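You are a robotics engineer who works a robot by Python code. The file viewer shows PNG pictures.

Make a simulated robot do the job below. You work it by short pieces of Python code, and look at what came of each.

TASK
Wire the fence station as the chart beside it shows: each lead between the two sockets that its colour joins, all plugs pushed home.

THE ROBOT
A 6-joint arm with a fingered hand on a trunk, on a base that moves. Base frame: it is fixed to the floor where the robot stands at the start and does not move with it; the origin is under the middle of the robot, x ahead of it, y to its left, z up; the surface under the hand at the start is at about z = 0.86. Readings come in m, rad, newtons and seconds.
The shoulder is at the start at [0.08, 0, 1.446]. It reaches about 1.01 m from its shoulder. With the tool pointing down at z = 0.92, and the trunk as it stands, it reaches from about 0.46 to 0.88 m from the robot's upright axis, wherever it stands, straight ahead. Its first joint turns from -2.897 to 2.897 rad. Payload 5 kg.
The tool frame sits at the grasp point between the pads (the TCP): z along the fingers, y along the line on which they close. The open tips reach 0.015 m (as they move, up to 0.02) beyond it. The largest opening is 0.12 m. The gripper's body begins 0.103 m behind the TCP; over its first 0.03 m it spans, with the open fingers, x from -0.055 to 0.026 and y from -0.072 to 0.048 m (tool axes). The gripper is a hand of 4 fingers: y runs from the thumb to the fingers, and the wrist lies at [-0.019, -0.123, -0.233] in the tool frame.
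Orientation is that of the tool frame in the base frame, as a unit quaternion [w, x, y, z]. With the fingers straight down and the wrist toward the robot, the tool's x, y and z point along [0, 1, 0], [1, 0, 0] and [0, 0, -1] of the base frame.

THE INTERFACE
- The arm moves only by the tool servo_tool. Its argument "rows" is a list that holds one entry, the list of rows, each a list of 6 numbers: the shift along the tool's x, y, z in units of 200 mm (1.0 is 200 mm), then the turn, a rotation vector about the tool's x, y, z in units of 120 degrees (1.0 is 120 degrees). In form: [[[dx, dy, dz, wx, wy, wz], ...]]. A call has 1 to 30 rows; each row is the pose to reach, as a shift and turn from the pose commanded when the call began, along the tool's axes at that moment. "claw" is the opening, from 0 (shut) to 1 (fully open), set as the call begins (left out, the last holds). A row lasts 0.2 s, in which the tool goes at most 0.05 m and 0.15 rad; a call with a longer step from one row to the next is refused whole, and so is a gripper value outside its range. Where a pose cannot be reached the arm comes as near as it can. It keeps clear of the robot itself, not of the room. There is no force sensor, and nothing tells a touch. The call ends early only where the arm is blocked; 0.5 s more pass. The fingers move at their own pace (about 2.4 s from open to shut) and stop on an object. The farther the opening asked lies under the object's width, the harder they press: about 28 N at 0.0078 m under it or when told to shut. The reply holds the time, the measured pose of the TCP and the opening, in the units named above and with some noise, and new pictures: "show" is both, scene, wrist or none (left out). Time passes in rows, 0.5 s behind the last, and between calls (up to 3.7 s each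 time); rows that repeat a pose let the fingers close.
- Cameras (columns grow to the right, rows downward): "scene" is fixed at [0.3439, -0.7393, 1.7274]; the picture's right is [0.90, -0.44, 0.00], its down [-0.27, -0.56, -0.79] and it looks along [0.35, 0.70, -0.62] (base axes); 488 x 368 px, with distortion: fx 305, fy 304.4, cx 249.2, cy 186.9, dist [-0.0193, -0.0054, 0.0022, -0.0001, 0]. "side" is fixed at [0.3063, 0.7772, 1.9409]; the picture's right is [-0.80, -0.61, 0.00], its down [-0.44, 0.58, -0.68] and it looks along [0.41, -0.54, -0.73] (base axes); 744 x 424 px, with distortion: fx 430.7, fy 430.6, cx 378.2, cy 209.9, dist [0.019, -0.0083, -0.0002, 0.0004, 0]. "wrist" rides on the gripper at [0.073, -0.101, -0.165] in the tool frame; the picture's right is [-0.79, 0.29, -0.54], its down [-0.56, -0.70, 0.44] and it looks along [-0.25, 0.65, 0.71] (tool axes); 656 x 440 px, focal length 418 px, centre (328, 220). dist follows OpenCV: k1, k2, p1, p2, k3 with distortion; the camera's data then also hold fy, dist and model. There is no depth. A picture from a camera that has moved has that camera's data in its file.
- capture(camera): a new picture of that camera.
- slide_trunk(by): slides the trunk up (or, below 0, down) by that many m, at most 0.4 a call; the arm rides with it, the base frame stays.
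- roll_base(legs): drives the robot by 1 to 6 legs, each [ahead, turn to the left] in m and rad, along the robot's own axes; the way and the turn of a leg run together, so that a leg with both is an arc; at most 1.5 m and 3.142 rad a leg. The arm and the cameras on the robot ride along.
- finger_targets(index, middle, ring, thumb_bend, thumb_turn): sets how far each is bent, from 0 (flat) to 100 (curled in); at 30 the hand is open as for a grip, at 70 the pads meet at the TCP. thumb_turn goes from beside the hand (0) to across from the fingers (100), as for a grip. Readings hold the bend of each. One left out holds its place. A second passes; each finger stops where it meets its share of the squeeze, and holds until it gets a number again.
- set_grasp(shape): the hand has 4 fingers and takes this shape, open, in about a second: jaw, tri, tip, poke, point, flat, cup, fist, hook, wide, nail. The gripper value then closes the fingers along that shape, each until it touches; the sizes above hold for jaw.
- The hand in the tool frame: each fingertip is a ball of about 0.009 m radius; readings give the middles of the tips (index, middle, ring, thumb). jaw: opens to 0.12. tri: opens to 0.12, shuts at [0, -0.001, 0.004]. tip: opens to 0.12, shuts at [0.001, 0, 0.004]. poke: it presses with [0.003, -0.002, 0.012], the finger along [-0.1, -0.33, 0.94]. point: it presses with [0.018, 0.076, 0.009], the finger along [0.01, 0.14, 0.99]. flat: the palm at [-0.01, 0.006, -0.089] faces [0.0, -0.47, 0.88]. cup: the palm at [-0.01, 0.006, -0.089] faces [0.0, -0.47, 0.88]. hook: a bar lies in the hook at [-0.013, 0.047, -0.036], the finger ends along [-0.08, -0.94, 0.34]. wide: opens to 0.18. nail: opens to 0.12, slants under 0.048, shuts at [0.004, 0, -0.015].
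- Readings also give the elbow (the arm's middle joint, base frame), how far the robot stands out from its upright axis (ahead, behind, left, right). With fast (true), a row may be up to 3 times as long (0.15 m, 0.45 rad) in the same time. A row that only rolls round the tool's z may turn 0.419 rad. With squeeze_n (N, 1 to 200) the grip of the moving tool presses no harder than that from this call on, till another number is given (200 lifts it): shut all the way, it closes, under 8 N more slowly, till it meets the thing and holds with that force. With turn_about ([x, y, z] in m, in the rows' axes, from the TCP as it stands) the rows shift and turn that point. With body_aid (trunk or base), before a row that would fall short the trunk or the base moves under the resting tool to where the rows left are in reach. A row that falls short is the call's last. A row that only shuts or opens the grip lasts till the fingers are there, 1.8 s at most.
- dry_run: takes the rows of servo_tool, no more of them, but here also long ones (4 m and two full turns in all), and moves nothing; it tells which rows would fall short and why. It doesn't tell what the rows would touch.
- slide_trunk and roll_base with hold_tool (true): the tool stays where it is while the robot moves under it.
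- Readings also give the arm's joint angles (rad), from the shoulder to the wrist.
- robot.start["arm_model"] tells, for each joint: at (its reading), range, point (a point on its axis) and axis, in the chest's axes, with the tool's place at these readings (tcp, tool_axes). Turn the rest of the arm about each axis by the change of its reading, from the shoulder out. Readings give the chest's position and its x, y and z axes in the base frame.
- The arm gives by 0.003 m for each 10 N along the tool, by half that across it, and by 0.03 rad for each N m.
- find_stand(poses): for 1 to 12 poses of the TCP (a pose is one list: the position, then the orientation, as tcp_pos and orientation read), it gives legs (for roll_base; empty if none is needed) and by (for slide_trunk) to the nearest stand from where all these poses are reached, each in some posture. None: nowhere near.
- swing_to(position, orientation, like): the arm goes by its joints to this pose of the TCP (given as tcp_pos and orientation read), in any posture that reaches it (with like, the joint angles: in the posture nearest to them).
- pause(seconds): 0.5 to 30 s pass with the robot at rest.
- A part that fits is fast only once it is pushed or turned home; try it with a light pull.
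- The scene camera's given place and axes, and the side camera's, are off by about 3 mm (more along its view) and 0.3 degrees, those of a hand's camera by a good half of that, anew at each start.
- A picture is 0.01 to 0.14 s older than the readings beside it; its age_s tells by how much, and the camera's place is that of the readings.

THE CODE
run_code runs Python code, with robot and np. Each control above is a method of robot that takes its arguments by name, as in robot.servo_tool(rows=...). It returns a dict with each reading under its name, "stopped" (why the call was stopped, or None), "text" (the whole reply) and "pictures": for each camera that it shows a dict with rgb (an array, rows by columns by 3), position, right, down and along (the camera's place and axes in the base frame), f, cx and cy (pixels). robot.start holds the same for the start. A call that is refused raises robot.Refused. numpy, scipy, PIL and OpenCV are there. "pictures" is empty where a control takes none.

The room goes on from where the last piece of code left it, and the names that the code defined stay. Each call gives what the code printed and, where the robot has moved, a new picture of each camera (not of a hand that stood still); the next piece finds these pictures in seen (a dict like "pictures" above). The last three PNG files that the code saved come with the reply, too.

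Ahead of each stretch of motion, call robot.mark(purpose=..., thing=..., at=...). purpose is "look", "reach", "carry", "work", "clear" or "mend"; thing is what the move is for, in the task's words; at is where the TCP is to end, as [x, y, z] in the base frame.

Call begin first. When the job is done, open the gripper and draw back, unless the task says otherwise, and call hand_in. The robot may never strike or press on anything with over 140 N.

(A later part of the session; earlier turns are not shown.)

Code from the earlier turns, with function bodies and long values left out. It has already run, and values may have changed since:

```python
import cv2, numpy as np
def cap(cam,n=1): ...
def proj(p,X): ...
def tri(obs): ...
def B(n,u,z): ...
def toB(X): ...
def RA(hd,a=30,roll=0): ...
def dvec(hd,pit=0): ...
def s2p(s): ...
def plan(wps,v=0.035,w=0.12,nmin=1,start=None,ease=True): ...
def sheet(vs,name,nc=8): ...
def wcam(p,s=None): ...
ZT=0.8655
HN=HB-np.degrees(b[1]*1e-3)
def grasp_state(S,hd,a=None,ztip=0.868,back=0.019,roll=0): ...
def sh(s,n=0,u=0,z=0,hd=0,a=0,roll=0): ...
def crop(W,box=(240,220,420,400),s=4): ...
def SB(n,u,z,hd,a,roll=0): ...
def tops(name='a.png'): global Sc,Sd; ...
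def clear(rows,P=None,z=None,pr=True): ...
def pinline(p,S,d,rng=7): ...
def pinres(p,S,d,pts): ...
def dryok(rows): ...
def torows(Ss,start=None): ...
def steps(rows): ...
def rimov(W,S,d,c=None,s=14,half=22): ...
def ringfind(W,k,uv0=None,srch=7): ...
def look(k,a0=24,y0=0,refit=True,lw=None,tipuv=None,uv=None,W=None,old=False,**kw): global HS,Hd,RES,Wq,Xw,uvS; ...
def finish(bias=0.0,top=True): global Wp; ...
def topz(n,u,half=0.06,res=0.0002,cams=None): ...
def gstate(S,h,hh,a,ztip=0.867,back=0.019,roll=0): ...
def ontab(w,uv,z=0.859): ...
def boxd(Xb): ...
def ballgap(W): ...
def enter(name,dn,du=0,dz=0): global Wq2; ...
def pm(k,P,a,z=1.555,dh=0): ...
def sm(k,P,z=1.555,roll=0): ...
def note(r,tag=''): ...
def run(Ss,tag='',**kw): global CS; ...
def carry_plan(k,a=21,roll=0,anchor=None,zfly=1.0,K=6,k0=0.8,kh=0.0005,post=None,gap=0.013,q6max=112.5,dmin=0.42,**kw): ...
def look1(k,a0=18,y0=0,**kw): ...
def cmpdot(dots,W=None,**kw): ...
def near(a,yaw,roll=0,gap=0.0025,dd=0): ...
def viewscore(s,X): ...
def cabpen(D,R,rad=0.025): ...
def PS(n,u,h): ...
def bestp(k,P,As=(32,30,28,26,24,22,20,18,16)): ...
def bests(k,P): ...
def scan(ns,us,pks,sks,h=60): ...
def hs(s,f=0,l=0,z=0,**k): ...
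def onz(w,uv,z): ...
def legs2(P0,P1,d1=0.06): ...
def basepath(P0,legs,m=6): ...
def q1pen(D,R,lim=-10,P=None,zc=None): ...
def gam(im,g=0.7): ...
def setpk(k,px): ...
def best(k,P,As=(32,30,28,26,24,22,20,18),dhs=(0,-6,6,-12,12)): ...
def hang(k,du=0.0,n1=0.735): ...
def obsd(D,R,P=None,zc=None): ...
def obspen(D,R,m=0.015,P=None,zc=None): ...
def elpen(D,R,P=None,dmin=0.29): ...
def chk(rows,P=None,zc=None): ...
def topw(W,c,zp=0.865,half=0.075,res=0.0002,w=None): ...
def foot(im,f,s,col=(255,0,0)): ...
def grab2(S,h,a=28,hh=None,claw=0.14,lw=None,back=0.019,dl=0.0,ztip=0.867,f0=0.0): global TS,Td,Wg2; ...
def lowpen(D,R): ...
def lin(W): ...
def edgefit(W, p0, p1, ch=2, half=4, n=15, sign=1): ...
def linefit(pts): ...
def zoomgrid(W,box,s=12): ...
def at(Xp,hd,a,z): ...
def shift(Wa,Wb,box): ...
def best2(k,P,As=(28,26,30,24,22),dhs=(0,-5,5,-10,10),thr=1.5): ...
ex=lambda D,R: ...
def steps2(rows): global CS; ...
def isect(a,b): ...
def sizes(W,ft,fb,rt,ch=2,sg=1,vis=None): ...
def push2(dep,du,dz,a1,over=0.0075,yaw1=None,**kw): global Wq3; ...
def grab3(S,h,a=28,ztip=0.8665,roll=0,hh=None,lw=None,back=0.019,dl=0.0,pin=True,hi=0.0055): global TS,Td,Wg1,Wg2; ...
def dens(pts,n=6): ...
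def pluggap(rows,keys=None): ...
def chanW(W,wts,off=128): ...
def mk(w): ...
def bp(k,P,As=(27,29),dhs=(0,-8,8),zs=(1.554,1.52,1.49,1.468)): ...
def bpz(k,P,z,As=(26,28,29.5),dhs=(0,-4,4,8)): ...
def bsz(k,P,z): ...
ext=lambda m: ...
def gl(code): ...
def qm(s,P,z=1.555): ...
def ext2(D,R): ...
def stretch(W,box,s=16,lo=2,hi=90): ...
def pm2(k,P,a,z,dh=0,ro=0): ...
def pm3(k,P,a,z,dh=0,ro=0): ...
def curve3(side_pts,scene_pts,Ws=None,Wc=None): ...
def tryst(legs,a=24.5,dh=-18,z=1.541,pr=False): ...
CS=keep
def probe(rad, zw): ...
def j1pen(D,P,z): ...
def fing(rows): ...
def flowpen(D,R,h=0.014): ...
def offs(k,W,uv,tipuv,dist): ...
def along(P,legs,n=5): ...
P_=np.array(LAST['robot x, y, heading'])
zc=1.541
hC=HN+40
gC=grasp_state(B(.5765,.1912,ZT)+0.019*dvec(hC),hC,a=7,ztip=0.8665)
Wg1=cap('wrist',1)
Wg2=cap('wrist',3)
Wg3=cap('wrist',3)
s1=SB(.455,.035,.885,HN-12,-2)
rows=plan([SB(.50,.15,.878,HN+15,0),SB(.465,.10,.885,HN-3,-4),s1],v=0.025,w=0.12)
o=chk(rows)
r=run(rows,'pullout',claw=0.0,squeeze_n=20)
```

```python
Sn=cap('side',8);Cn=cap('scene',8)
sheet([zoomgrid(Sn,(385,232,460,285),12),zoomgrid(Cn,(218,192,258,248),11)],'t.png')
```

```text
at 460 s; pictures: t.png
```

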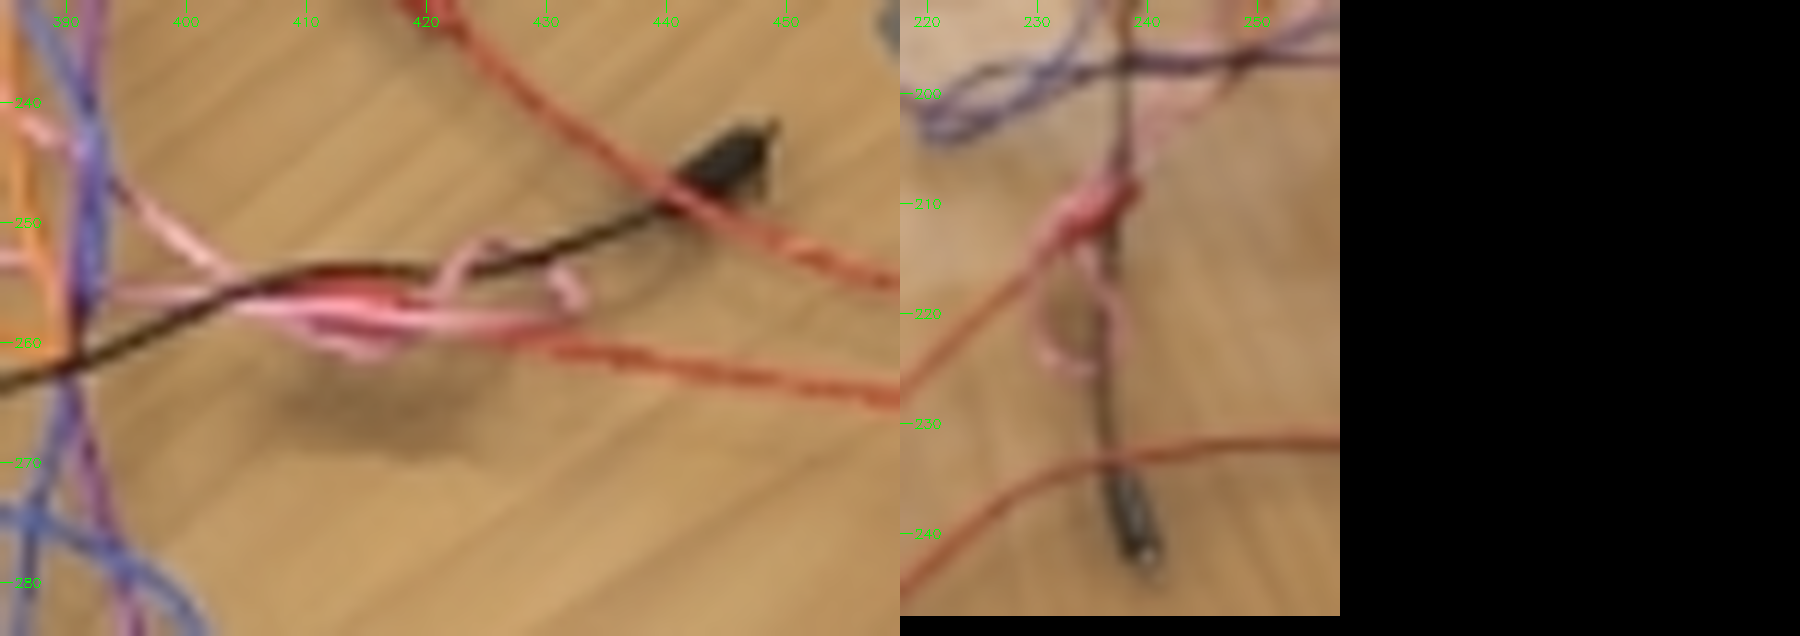

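```python
import inspect, time
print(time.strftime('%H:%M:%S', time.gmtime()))
print(SB(CS) if 'SB' in globals() else None, CS)
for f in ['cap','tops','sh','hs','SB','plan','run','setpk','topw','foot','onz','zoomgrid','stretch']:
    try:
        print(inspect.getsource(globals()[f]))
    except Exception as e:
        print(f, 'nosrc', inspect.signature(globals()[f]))
```

```text
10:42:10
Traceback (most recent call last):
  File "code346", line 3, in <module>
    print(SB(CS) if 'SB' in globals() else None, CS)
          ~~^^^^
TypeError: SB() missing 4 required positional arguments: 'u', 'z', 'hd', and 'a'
at 460 s; pictures: none, as the robot has not moved
```

```python
Ws=cap('side',4);Wc=cap('scene',4);Ww=cap('wrist',3)
from PIL import Image
Image.fromarray(Ws['rgb'].astype(np.uint8)).resize((1488,848),Image.LANCZOS).save('a.png')
Image.fromarray(Wc['rgb'].astype(np.uint8)).resize((1220,920),Image.LANCZOS).save('b.png')
Image.fromarray(Ww['rgb'].astype(np.uint8)).resize((1148,770),Image.LANCZOS).save('c.png')
print(proj(Ws,B(.68,.165,.885)),proj(Wc,B(.68,.165,.885)),proj(Ww,B(.68,.165,.885)))
```

```text
[[415.6771 256.4301]] [[237.9363 215.0622]] [[-1968.3863   862.7973]]
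at 460 s; pictures: a.png, b.png, c.png
```

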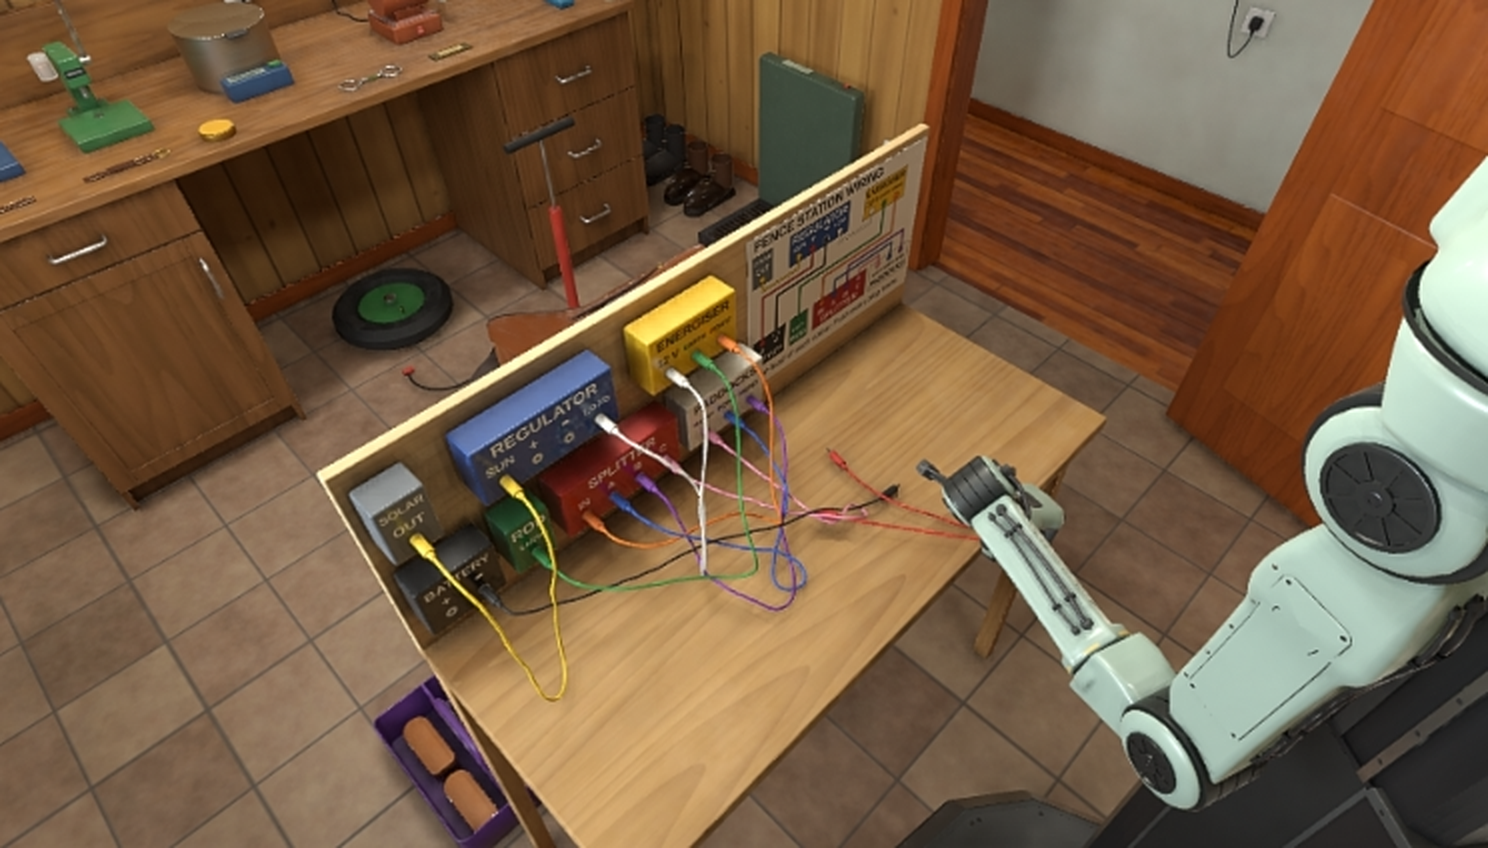

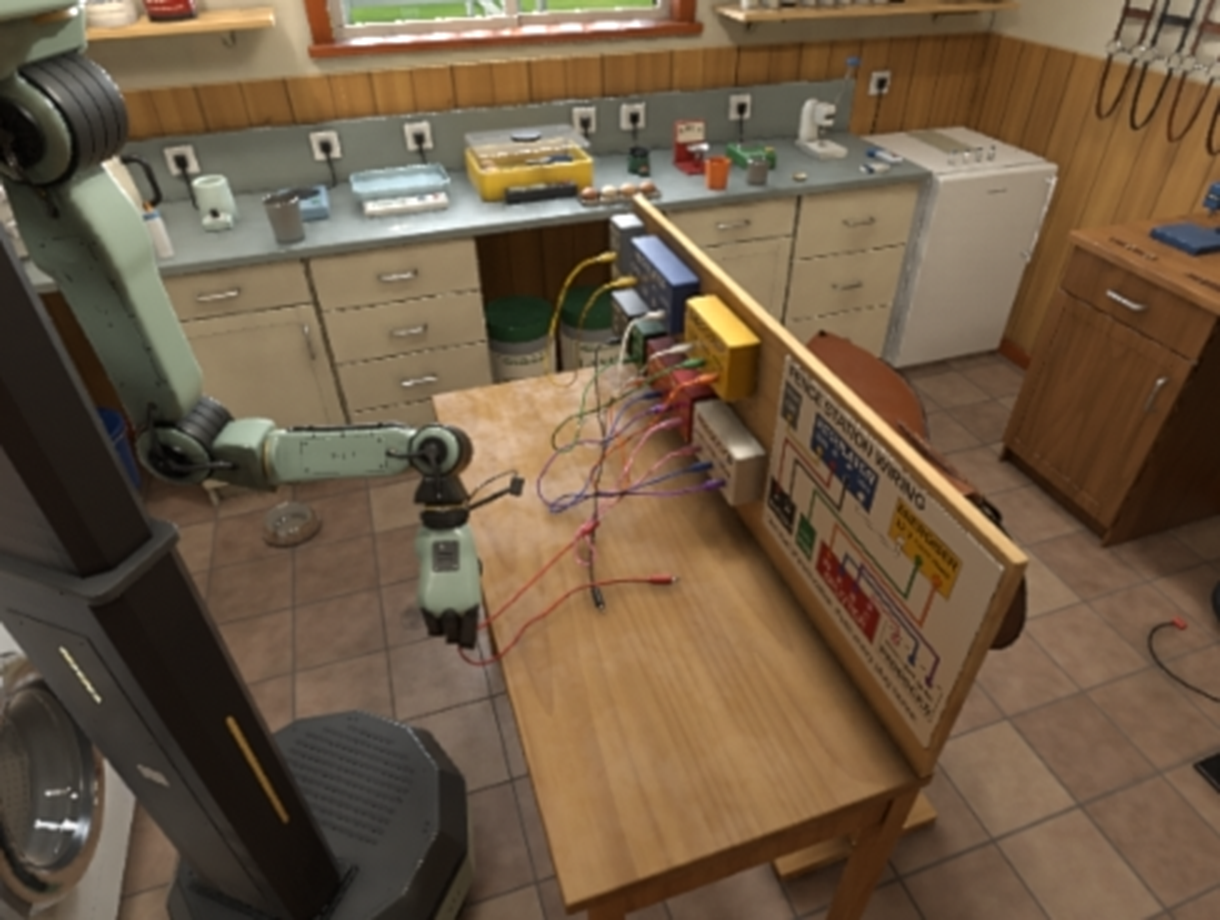

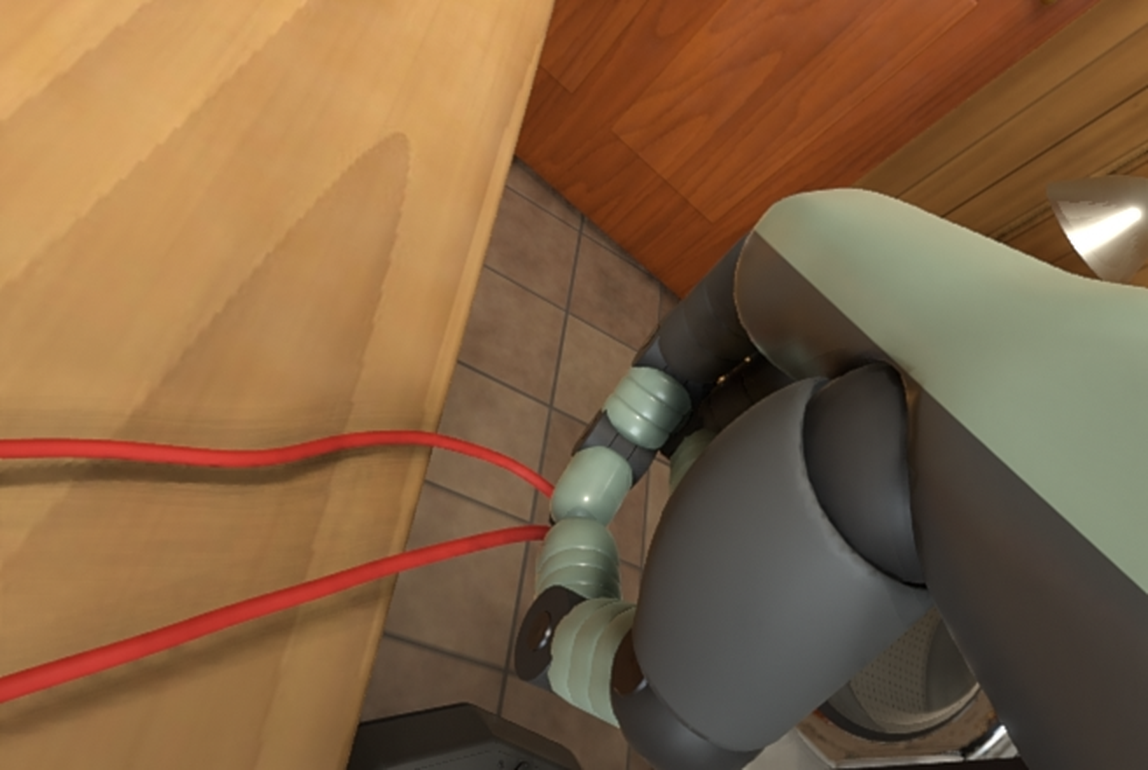

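```python
Ws=cap('side',12);Wc=cap('scene',12)
def zz(W,box,s,name):
    im=Image.fromarray(np.clip(W['rgb'],0,255).astype(np.uint8)).crop(box)
    im=im.resize((im.width*s,im.height*s),Image.BICUBIC); im.save(name)
zz(Ws,(380,230,460,280),16,'a.png')
zz(Wc,(210,185,270,250),16,'b.png')
```

```text
at 460 s; pictures: a.png, b.png
```

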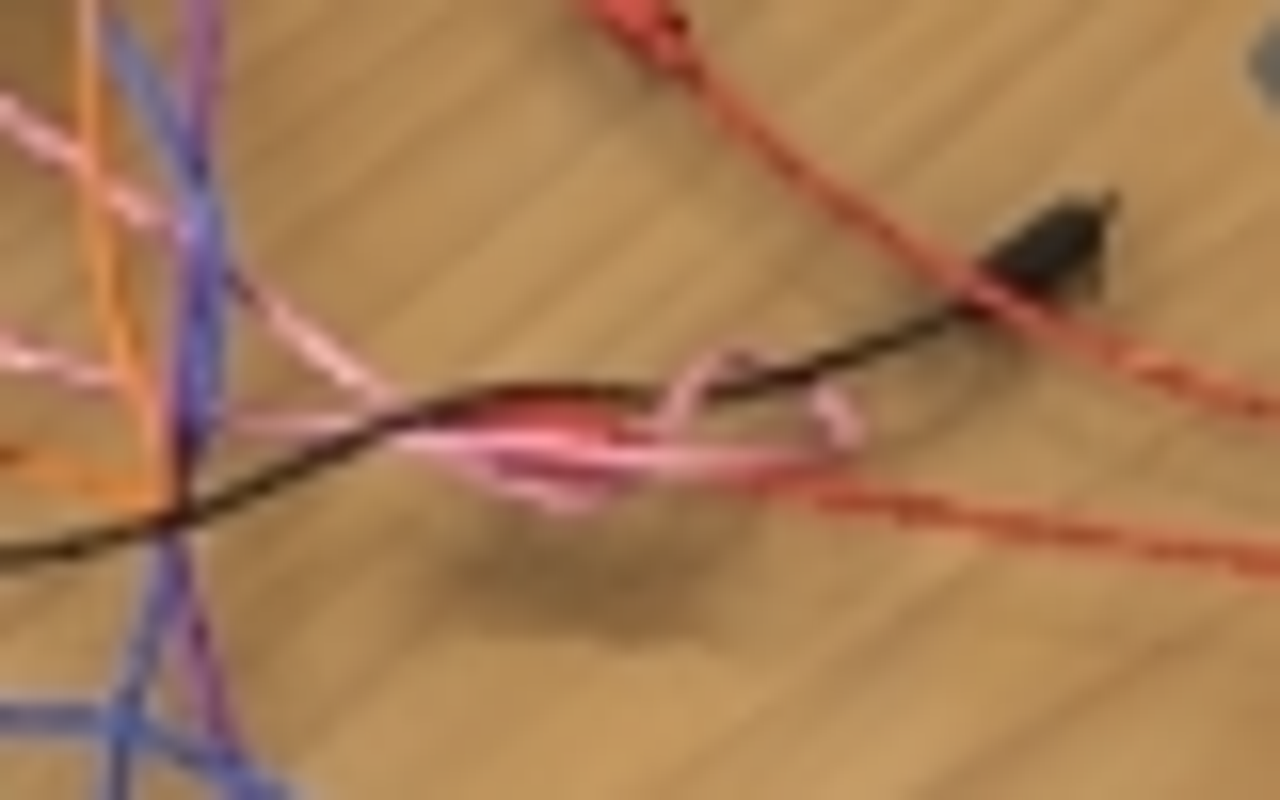

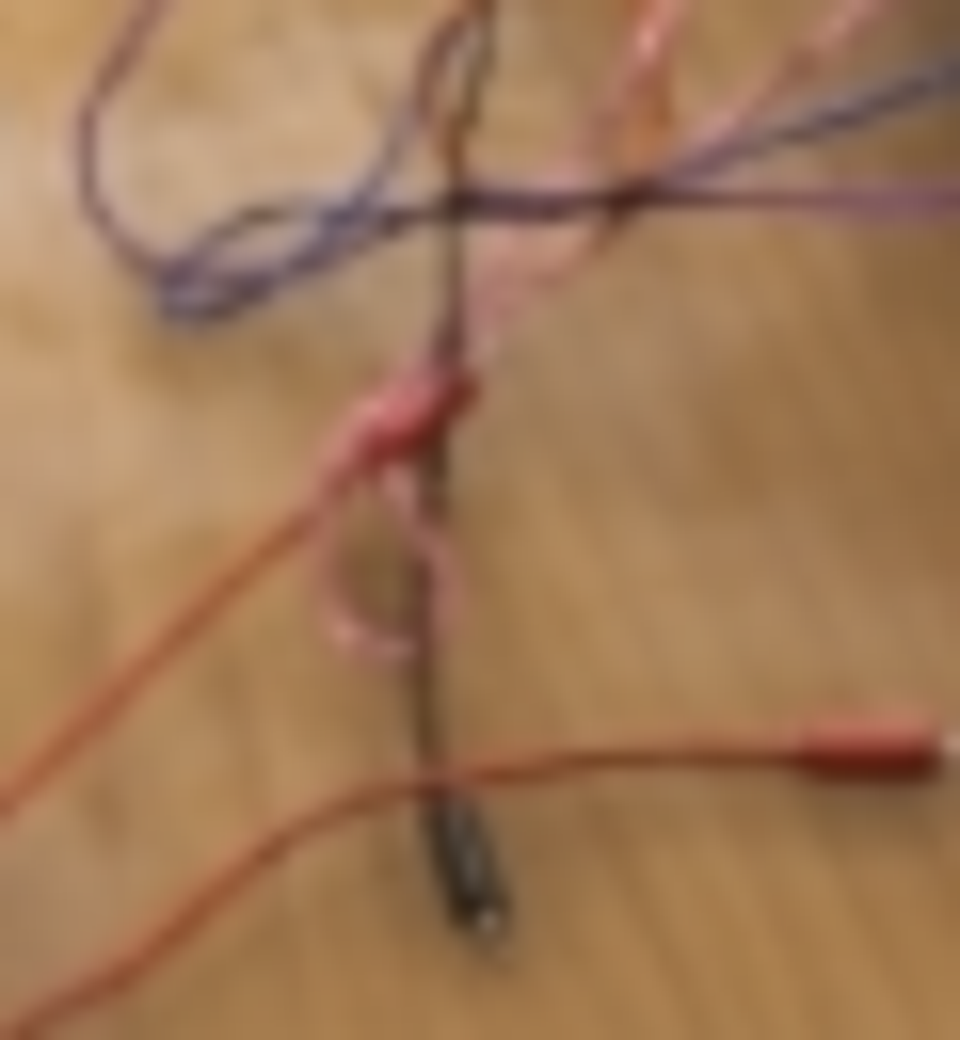

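```python
for nm,a_,b_ in [('front',(408.75,255.9),(239.4,208.75)),('rear',(418.75,257.5),(233.1,213.1)),('loopfar',(431,255),(233,226))]:
    try:
        X=tri([(Ws,a_),(Wc,b_)]); print(nm,X if not isinstance(X,tuple) else X, toB(X[0] if isinstance(X,tuple) else X))
    except Exception as e: print(e)
Xs=B(.68,.165,.885)
for (n,u,z) in [(.47,.045,.90),(.49,.055,.91),(.52,.07,.92)]:
  for hd in (20,35,50,65,80):
    s=SB(n,u,z,hd,-2)
    w=wcam(Ww,s)
    print(n,u,z,hd,np.round(proj(w,Xs)),np.round(toB(w['position']),3),round(float(np.linalg.norm(w['position']-Xs)),3),qm(s,P_,zc))
```

```text
front (array([0.7099, 0.0952, 0.8972]), [array([-0.3, -0.2]), array([-0.2,  0.1])]) [0.6919 0.1855 0.8972]
rear (array([0.6794, 0.0832, 0.8979]), [array([0.4, 0.4]), array([ 0.4, -0.2])]) [0.6632 0.1696 0.8979]
loopfar (array([0.6604, 0.0385, 0.8763]), [array([0.9, 0.8]), array([ 0.8, -0.5])]) [0.65   0.1228 0.8763]
0.47 0.045 0.9 20 [[-1133.   671.]] [0.569 0.127 1.061] 0.212 (np.float64(47.6039046685638), array([ 79.2901, -12.8894,   0.    , 109.0936, -23.803 , -67.3961,  38.4207]))
0.47 0.045 0.9 35 [[-1133.   671.]] [0.569 0.127 1.061] 0.212 (np.float64(41.57440770170851), array([ 85.4256, -14.4317,   0.    , 110.3722, -11.703 , -60.6487,  16.2303]))
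0.47 0.045 0.9 50 [[-1133.   671.]] [0.569 0.127 1.061] 0.212 (np.float64(34.941056162409026), array([ 92.0589, -14.3007,   0.    , 110.2655,   3.2075, -59.0524,  -8.6336]))
0.47 0.045 0.9 65 [[-1133.   671.]] [0.569 0.127 1.061] 0.212 (np.float64(28.975183728389737), array([ 98.0248, -12.522 ,   0.    , 108.7818,  16.9374, -63.0492, -32.0636]))
0.47 0.045 0.9 80 [[-1133.   671.]] [0.569 0.127 1.061] 0.212 (np.float64(24.520459252512737), array([102.4795,  -9.4157,   0.    , 106.0334,  26.8315, -70.663 , -51.4272]))
0.49 0.055 0.91 20 [[-670.  572.]] [0.589 0.137 1.071] 0.21 (np.float64(44.43745721761391), array([ 75.8796, -10.9276,   0.    , 109.0714, -25.105 , -70.5625,  40.8603]))
0.49 0.055 0.91 35 [[-670.  572.]] [0.589 0.137 1.071] 0.21 (np.float64(45.39557534556786), array([ 81.6044, -12.7375,   0.    , 110.6403, -13.8989, -63.4031,  19.9265]))
0.49 0.055 0.91 50 [[-670.  572.]] [0.589 0.137 1.071] 0.21 (np.float64(39.01223322146667), array([ 87.9878, -12.9216,   0.    , 110.796 ,   0.3432, -60.8363,  -3.8978]))
0.49 0.055 0.91 65 [[-670.  572.]] [0.589 0.137 1.071] 0.21 (np.float64(33.061204452402166), array([ 93.9388, -11.4445,   0.    , 109.5264,  14.2232, -63.7152, -27.148 ]))
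0.49 0.055 0.91 80 [[-670.  572.]] [0.589 0.137 1.071] 0.21 (np.float64(28.428339884534864), array([ 98.5717,  -8.5735,   0.    , 106.9291,  24.8263, -70.5385, -46.9272]))
0.52 0.07 0.92 20 [[-323.  497.]] [0.619 0.152 1.081] 0.206 (np.float64(40.72862299901317), array([ 71.3321,  -7.6989,   0.    , 107.7808, -26.8372, -74.2714,  44.2045]))
0.52 0.07 0.92 35 [[-323.  497.]] [0.619 0.152 1.081] 0.206 (np.float64(48.29630402950134), array([ 76.4596,  -9.8475,   0.    , 109.7797, -16.7304, -66.7037,  24.742 ]))
0.52 0.07 0.92 50 [[-323.  497.]] [0.619 0.152 1.081] 0.206 (np.float64(44.590145313467104), array([ 82.4099, -10.456 ,   0.    , 110.3283,  -3.4332, -62.9827,   2.2863]))
0.52 0.07 0.92 65 [[-323.  497.]] [0.619 0.152 1.081] 0.206 (np.float64(38.774428593764284), array([ 88.2256,  -9.4137,   0.    , 109.3839,  10.4419, -64.3539, -20.5678]))
0.52 0.07 0.92 80 [[-323.  497.]] [0.619 0.152 1.081] 0.206 (np.float64(33.989404118893404), array([ 93.0106,  -6.9066,   0.    , 107.0194,  21.8723, -69.9744, -40.8332]))
at 460 s; pictures: none, as the robot has not moved
```

```python
def vcam(s):
    p,R=s2p(s)
    w=dict(Ww)
    w['position']=p+R@np.array([.073,-.101,-.165]); w['right']=R@np.array([-.79,.29,-.54]); w['down']=R@np.array([-.56,-.70,.44]); w['along']=R@np.array([-.25,.65,.71])
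    return w
for (n,u,z) in [(.47,.045,.90),(.49,.055,.91),(.52,.07,.92)]:
  for hd in (35,50,65,80,100,120):
    s=SB(n,u,z,hd,-2)
    w=vcam(s)
    print(n,u,z,hd,np.round(proj(w,Xs)),np.round(toB(w['position']),3),round(float(np.linalg.norm(w['position']-Xs)),3),np.round(qm(s,P_,zc)[0]))
print(s2p(SB(.5,0,.9,0,0)))
```

```text
0.47 0.045 0.9 35 [[-79. -63.]] [0.46  0.173 1.062] 0.283 42.0
0.47 0.045 0.9 50 [[ 64. -61.]] [0.427 0.166 1.062] 0.309 35.0
0.47 0.045 0.9 65 [[173. -39.]] [0.398 0.151 1.062] 0.334 29.0
0.47 0.045 0.9 80 [[259.  -7.]] [0.373 0.128 1.062] 0.357 25.0
0.47 0.045 0.9 100 [[349.  47.]] [0.35  0.09  1.062] 0.382 21.0
0.47 0.045 0.9 120 [[420. 109.]] [0.342 0.046 1.062] 0.4 21.0
0.49 0.055 0.91 35 [[-40.  -4.]] [0.48  0.183 1.072] 0.275 45.0
0.49 0.055 0.91 50 [[ 80. -13.]] [0.447 0.176 1.072] 0.299 39.0
0.49 0.055 0.91 65 [[176.  -1.]] [0.418 0.161 1.072] 0.322 33.0
0.49 0.055 0.91 80 [[254.  24.]] [0.393 0.138 1.072] 0.344 28.0
0.49 0.055 0.91 100 [[338.  70.]] [0.37  0.1   1.072] 0.368 25.0
0.49 0.055 0.91 120 [[405. 126.]] [0.362 0.056 1.072] 0.385 22.0
0.52 0.07 0.92 35 [[13. 68.]] [0.51  0.198 1.082] 0.262 48.0
0.52 0.07 0.92 50 [[104.  49.]] [0.477 0.191 1.082] 0.284 45.0
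0.52 0.07 0.92 65 [[183.  51.]] [0.448 0.176 1.082] 0.305 39.0
0.52 0.07 0.92 80 [[250.  67.]] [0.423 0.153 1.082] 0.324 34.0
0.52 0.07 0.92 100 [[324. 103.]] [0.4   0.115 1.082] 0.346 30.0
0.52 0.07 0.92 120 [[385. 150.]] [0.392 0.071 1.082] 0.362 23.0
(array([ 0.4959, -0.0641,  0.9   ]), array([[ 1.,  0.,  0.],
       [ 0., -1.,  0.],
       [ 0.,  0., -1.]]))
at 460 s; pictures: none, as the robot has not moved
```

```python
for (n,u,z) in [(.48,.05,.895),(.50,.06,.90)]:
  for hd in (30,45,60):
   for a in (15,30):
    for ro in (-15,0,15):
      s=SB(n,u,z,hd,a,ro)
      w=vcam(s)
      print(n,u,z,hd,a,ro,np.round(proj(w,Xs)),np.round(toB(w['position']),3),round(float(np.linalg.norm(w['position']-Xs)),3),np.round(qm(s,P_,zc)[0]))
```

```text
0.48 0.05 0.895 30 15 -15 [[-66. 100.]] [0.415 0.181 1.041] 0.308 35.0
0.48 0.05 0.895 30 15 0 [[-65.  85.]] [0.441 0.147 1.073] 0.305 32.0
0.48 0.05 0.895 30 15 15 [[-69.  70.]] [0.471 0.108 1.093] 0.301 30.0
0.48 0.05 0.895 30 30 -15 [[-11. 182.]] [0.377 0.153 1.042] 0.341 20.0
0.48 0.05 0.895 30 30 0 [[-12. 169.]] [0.403 0.119 1.074] 0.338 20.0
0.48 0.05 0.895 30 30 15 [[-17. 158.]] [0.434 0.079 1.094] 0.335 21.0
0.48 0.05 0.895 45 15 -15 [[46. 84.]] [0.383 0.16  1.041] 0.335 23.0
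0.48 0.05 0.895 45 15 0 [[45. 50.]] [0.417 0.134 1.073] 0.325 26.0
0.48 0.05 0.895 45 15 15 [[37. 14.]] [0.456 0.103 1.093] 0.312 28.0
0.48 0.05 0.895 45 30 -15 [[ 79. 153.]] [0.354 0.123 1.042] 0.364 12.0
0.48 0.05 0.895 45 30 0 [[ 73. 124.]] [0.388 0.096 1.074] 0.355 15.0
0.48 0.05 0.895 45 30 15 [[60. 95.]] [0.428 0.066 1.094] 0.342 19.0
0.48 0.05 0.895 60 15 -15 [[136.  84.]] [0.358 0.131 1.041] 0.359 16.0
0.48 0.05 0.895 60 15 0 [[141.  36.]] [0.397 0.115 1.073] 0.343 21.0
0.48 0.05 0.895 60 15 15 [[138. -15.]] [0.443 0.095 1.093] 0.323 26.0
0.48 0.05 0.895 60 30 -15 [[158. 139.]] [0.34  0.088 1.042] 0.383 9.0
0.48 0.05 0.895 60 30 0 [[152.  96.]] [0.379 0.071 1.074] 0.368 14.0
0.48 0.05 0.895 60 30 15 [[138.  52.]] [0.425 0.052 1.094] 0.349 19.0
0.5 0.06 0.9 30 15 -15 [[-32. 129.]] [0.435 0.191 1.046] 0.294 40.0
0.5 0.06 0.9 30 15 0 [[-29. 115.]] [0.461 0.157 1.078] 0.292 36.0
0.5 0.06 0.9 30 15 15 [[-28. 102.]] [0.491 0.118 1.098] 0.289 34.0
0.5 0.06 0.9 30 30 -15 [[ 15. 200.]] [0.397 0.163 1.047] 0.326 26.0
0.5 0.06 0.9 30 30 0 [[ 16. 188.]] [0.423 0.129 1.079] 0.324 25.0
0.5 0.06 0.9 30 30 15 [[ 14. 177.]] [0.454 0.089 1.099] 0.321 25.0
0.5 0.06 0.9 45 15 -15 [[ 64. 110.]] [0.403 0.17  1.046] 0.32 28.0
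0.5 0.06 0.9 45 15 0 [[66. 79.]] [0.437 0.144 1.078] 0.311 30.0
0.5 0.06 0.9 45 15 15 [[62. 48.]] [0.476 0.113 1.098] 0.299 31.0
0.5 0.06 0.9 45 30 -15 [[ 95. 171.]] [0.374 0.133 1.047] 0.348 17.0
0.5 0.06 0.9 45 30 0 [[ 91. 144.]] [0.408 0.106 1.079] 0.339 20.0
0.5 0.06 0.9 45 30 15 [[ 82. 118.]] [0.448 0.076 1.099] 0.328 22.0
0.5 0.06 0.9 60 15 -15 [[145. 106.]] [0.378 0.141 1.046] 0.343 20.0
0.5 0.06 0.9 60 15 0 [[151.  63.]] [0.417 0.125 1.078] 0.328 25.0
0.5 0.06 0.9 60 15 15 [[151.  18.]] [0.463 0.105 1.098] 0.31 29.0
0.5 0.06 0.9 60 30 -15 [[166. 156.]] [0.36  0.098 1.047] 0.365 13.0
0.5 0.06 0.9 60 30 0 [[163. 116.]] [0.399 0.081 1.079] 0.352 17.0
0.5 0.06 0.9 60 30 15 [[152.  77.]] [0.445 0.062 1.099] 0.334 22.0
at 460 s; pictures: none, as the robot has not moved
```

```python
s1=SB(.475,.046,.895,48,18,-5)
rows=plan([s1],v=.03,w=.125)
print(len(rows),steps2(rows)); chk(rows,P_,zc); print(dryok(rows))
robot.mark(purpose='mend',thing='red lead',at=[float(x) for x in s1[:3]])
r=run(rows,'ease',claw=0,squeeze_n=20)
Ww=cap('wrist');Ww=cap('wrist',6)
c=proj(Ww,Xs)[0];print(c)
zz(Ww,(0,20,200,200),6,'a.png')
```

```text
12 [0.0024 0.1172]
rows 12 joint margin 20.0(row 11) hand 370 cam 338 wrist 425 | over table hand 77 cam 189 q [ 73. -18.   0. 101. -37. -87. -25.] [107.  -6.   0. 109.  33. -49.  77.]
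cord gap mm [228, 235, 237, 242, 250, 260, 271, 284, 287, 288, 288, 289]
margins [28, 34, 41, 47, 46, 42, 38, 33, 28, 24, 21, 20] steps [0.002 0.117]
True
ease t 463.1 stop None tcpB [0.4752 0.0454 0.8953] open 0.0001 q [107. -14.   0. 104.  33. -57. -25.] chest [0.0971 0.2163 1.5419]
   errB mm [ 0.2 -0.6  0.3] deg [-0.24 -0.1  -0.01] tips [[5.9, 6.1, -14.1], [3.3, -9.9, -14.6]]
[62.797  68.5787]
at 463 s; pictures: scene, wrist, side, a.png
```

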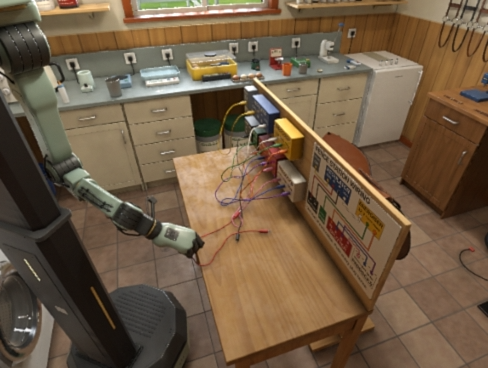

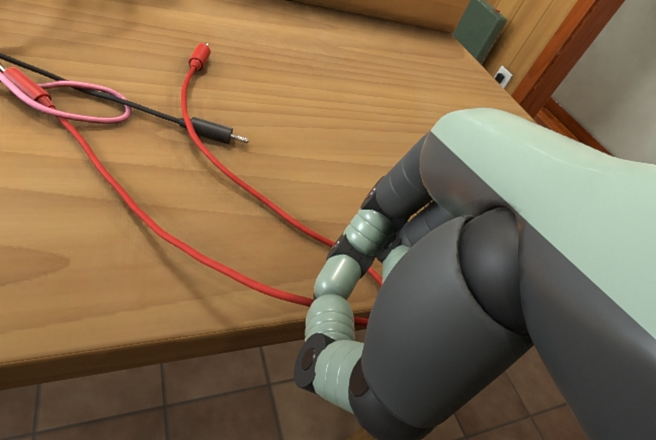

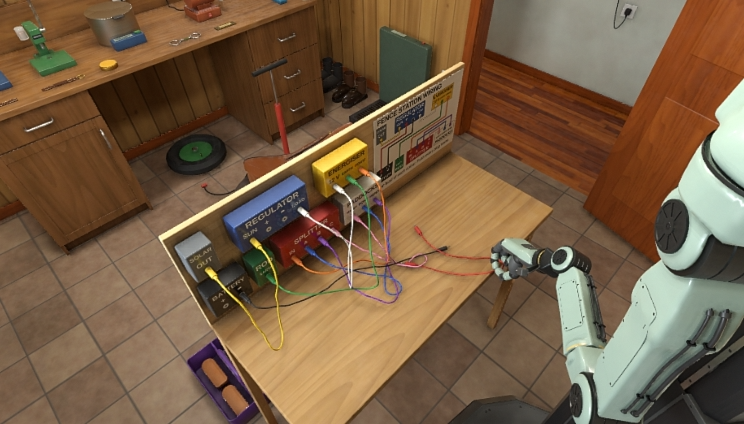

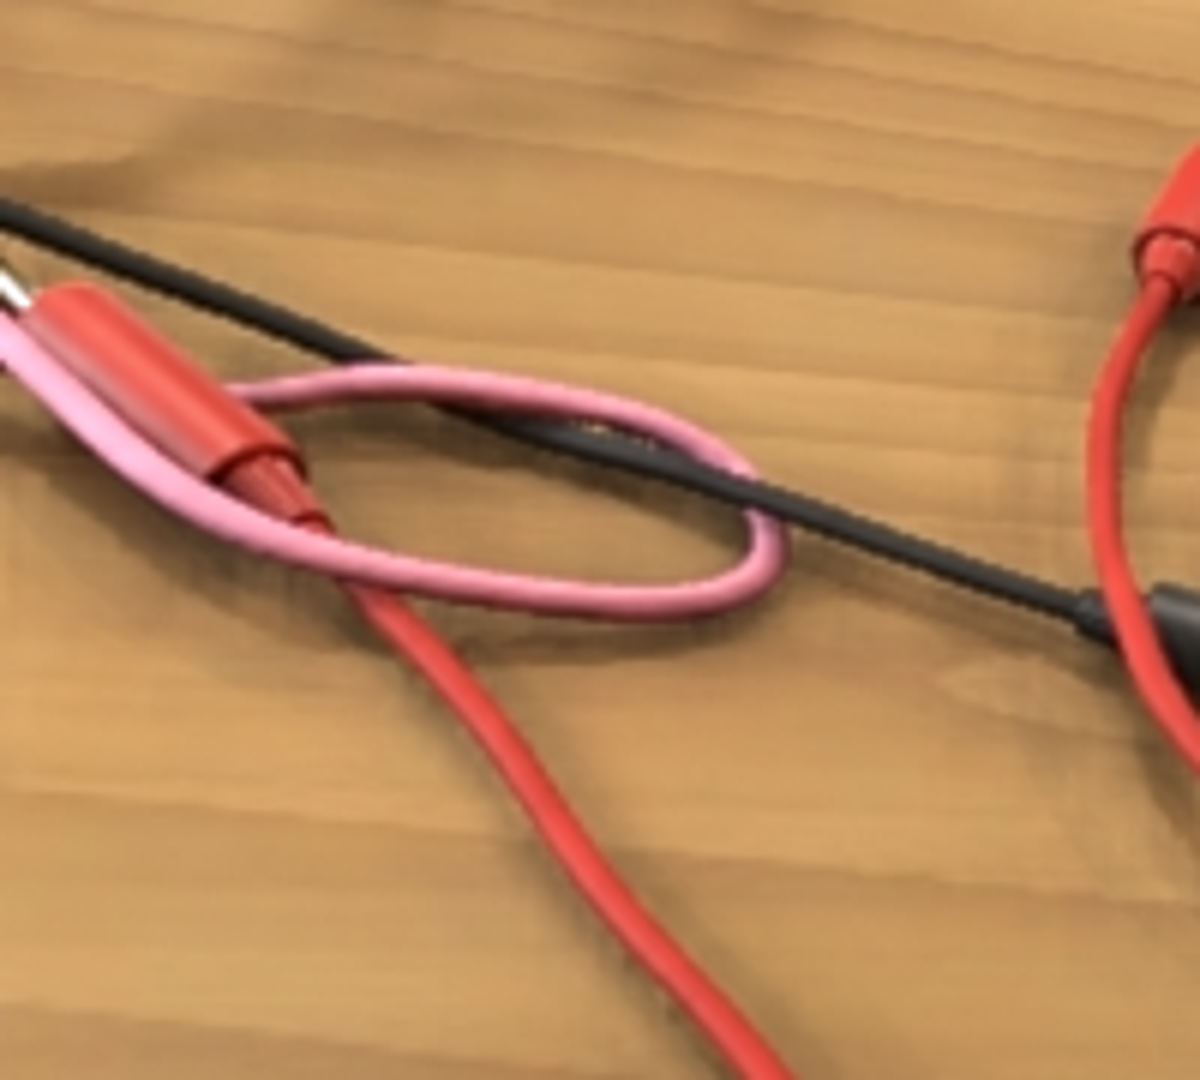

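```python
Ws=cap('side',12);Wc=cap('scene',12)
zz(Ws,(370,215,480,290),12,'a.png')
zz(Wc,(190,185,280,275),12,'b.png')
tops('c.png')
```

```text
at 463 s; pictures: a.png, b.png, c.png
```

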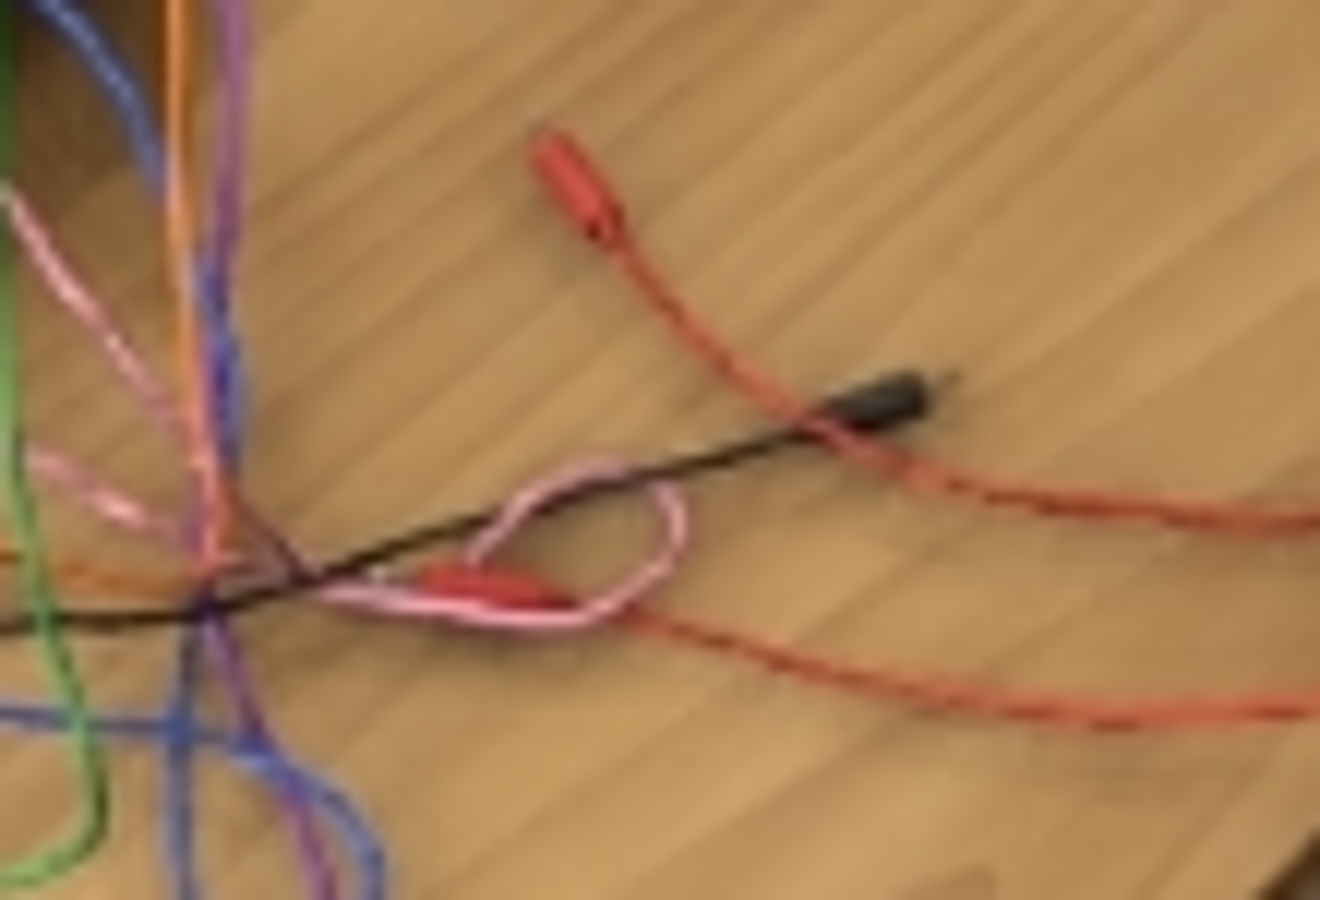

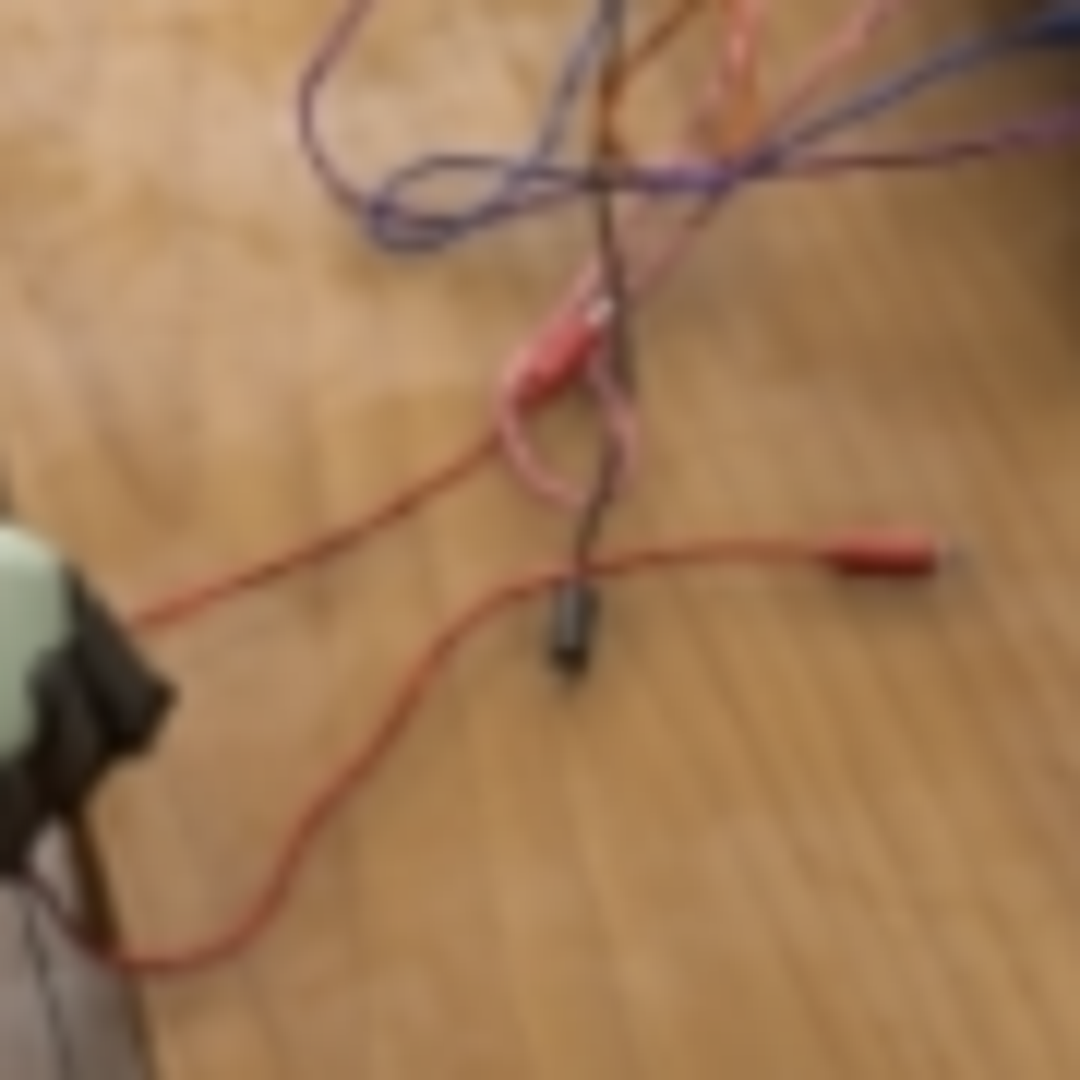

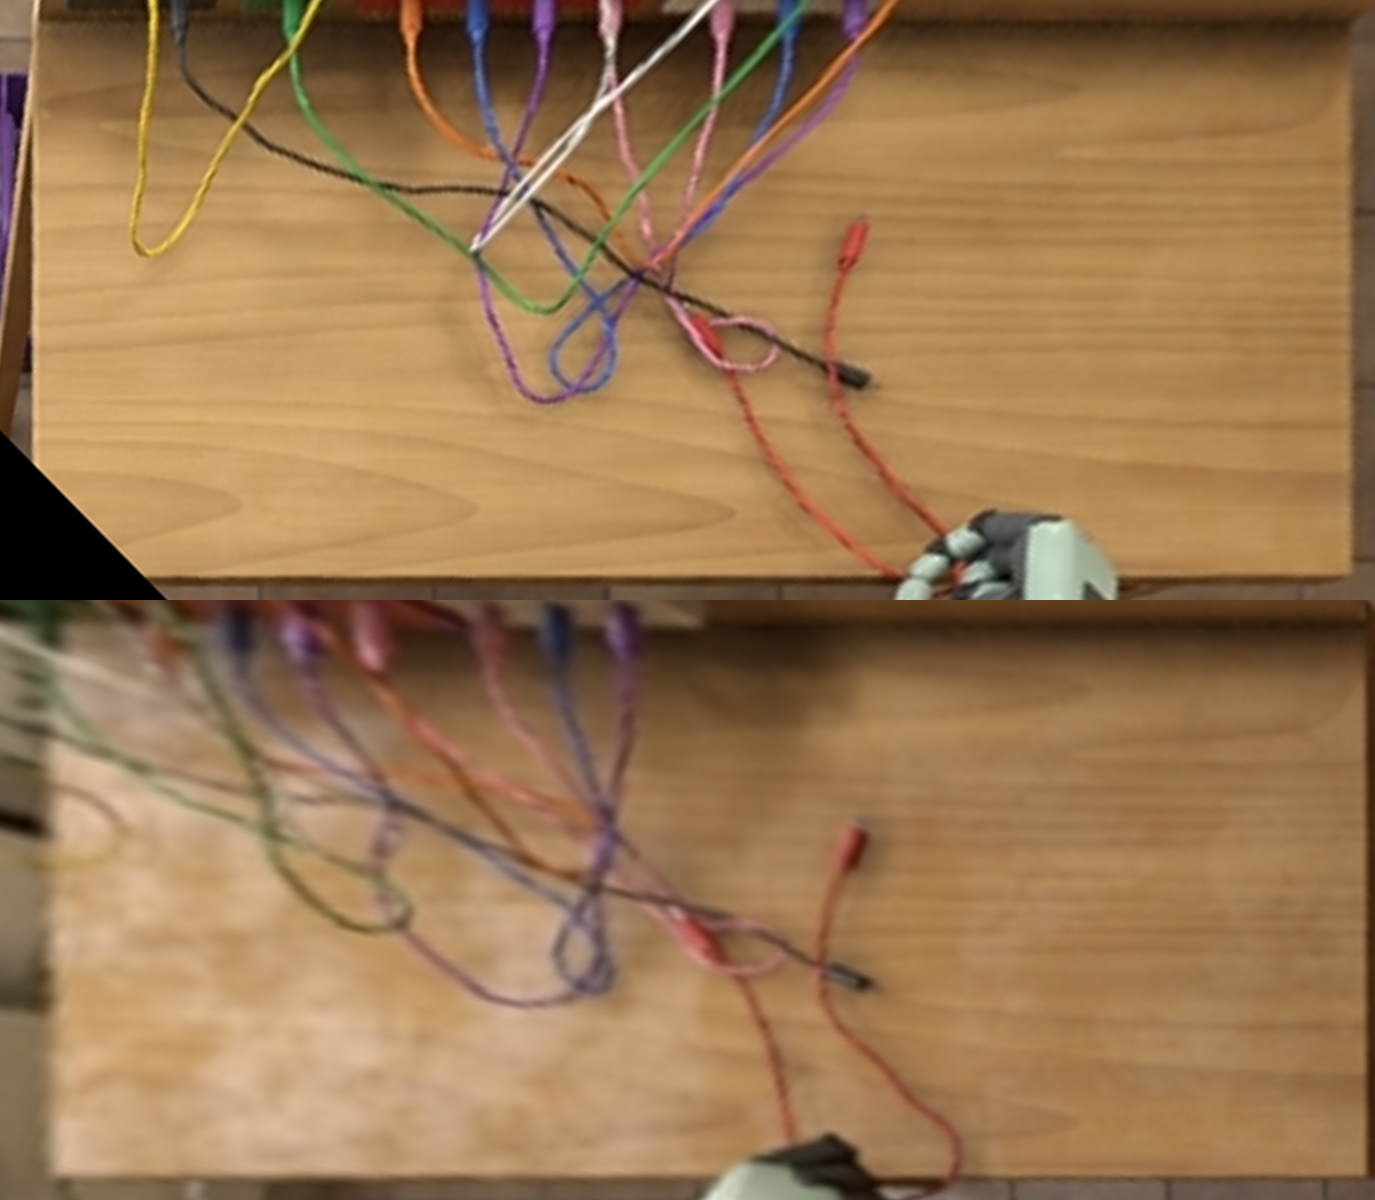

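```python
wps=[SB(.50,.075,.99,42,18,-3),SB(.545,.115,1.07,36,18,0),SB(.58,.14,1.135,32,18,0)]
rows=plan(wps,v=.028,w=.12)
print(len(rows),steps2(rows)); chk(rows,P_,zc); print(dryok(rows))
w=vcam(wps[-1]);print(proj(w,B(.64,.17,.92)),proj(w,B(.66,.172,.87)),proj(w,B(.61,.16,.95)))
for a in (0,10,18,30):
  for z in (1.135,1.2):
    print(a,z,qm(SB(.58,.14,z,32,a,0),P_,zc))
```

```text
12 [0.0263 0.0301]
rows 12 joint margin 19.4(row 11) hand 268 cam 371 wrist 476 | over table hand 91 cam 220 q [ 72. -15.   0. 107.  -6. -96. -21.] [106.   0.   0. 136.  31. -58.  34.]
cord gap mm [285, 279, 275, 272, 271, 267, 254, 243, 232, 224, 219, 217]
margins [21, 24, 27, 30, 34, 38, 38, 33, 29, 24, 21, 19] steps [0.026 0.03 ]
True
[[197.7081 370.3678]] [[186.0194 369.4817]] [[225.3522 385.4947]]
0 1.135 (np.float64(8.23536530525918), array([  61.8371,    7.13  ,    0.    ,  130.7889,  -24.3521, -106.7646,   27.3203]))
0 1.2 (np.float64(-2.793566889661548), array([  61.8371,   14.9637,    0.    ,  135.1566,  -26.5061, -117.7936,   21.667 ]))
10 1.135 (np.float64(13.771461471542992), array([  67.2603,    3.3407,    0.    ,  134.1554,  -14.0016, -101.2285,   31.6671]))
10 1.2 (np.float64(1.263668897569275), array([  67.2603,   11.4868,    0.    ,  138.9254,  -15.0246, -113.7363,   28.2804]))
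18 1.135 (np.float64(19.442171421915063), array([ 72.0032,   0.0494,   0.    , 135.7878,  -5.5653, -95.5578,  34.3171]))
18 1.2 (np.float64(6.135590535033231), array([  72.0032,    8.1923,    0.    ,  141.0171,   -5.8537, -108.8644,   32.9591]))
30 1.135 (np.float64(29.448751085590587), array([ 79.4401,  -4.9879,   0.    , 136.2807,   7.3495, -85.5512,  36.156 ]))
30 1.2 (np.float64(15.872925467075007), array([ 79.4401,   2.6193,   0.    , 142.3619,   7.4226, -99.1271,  37.9131]))
at 463 s; pictures: scene, wrist, side
```

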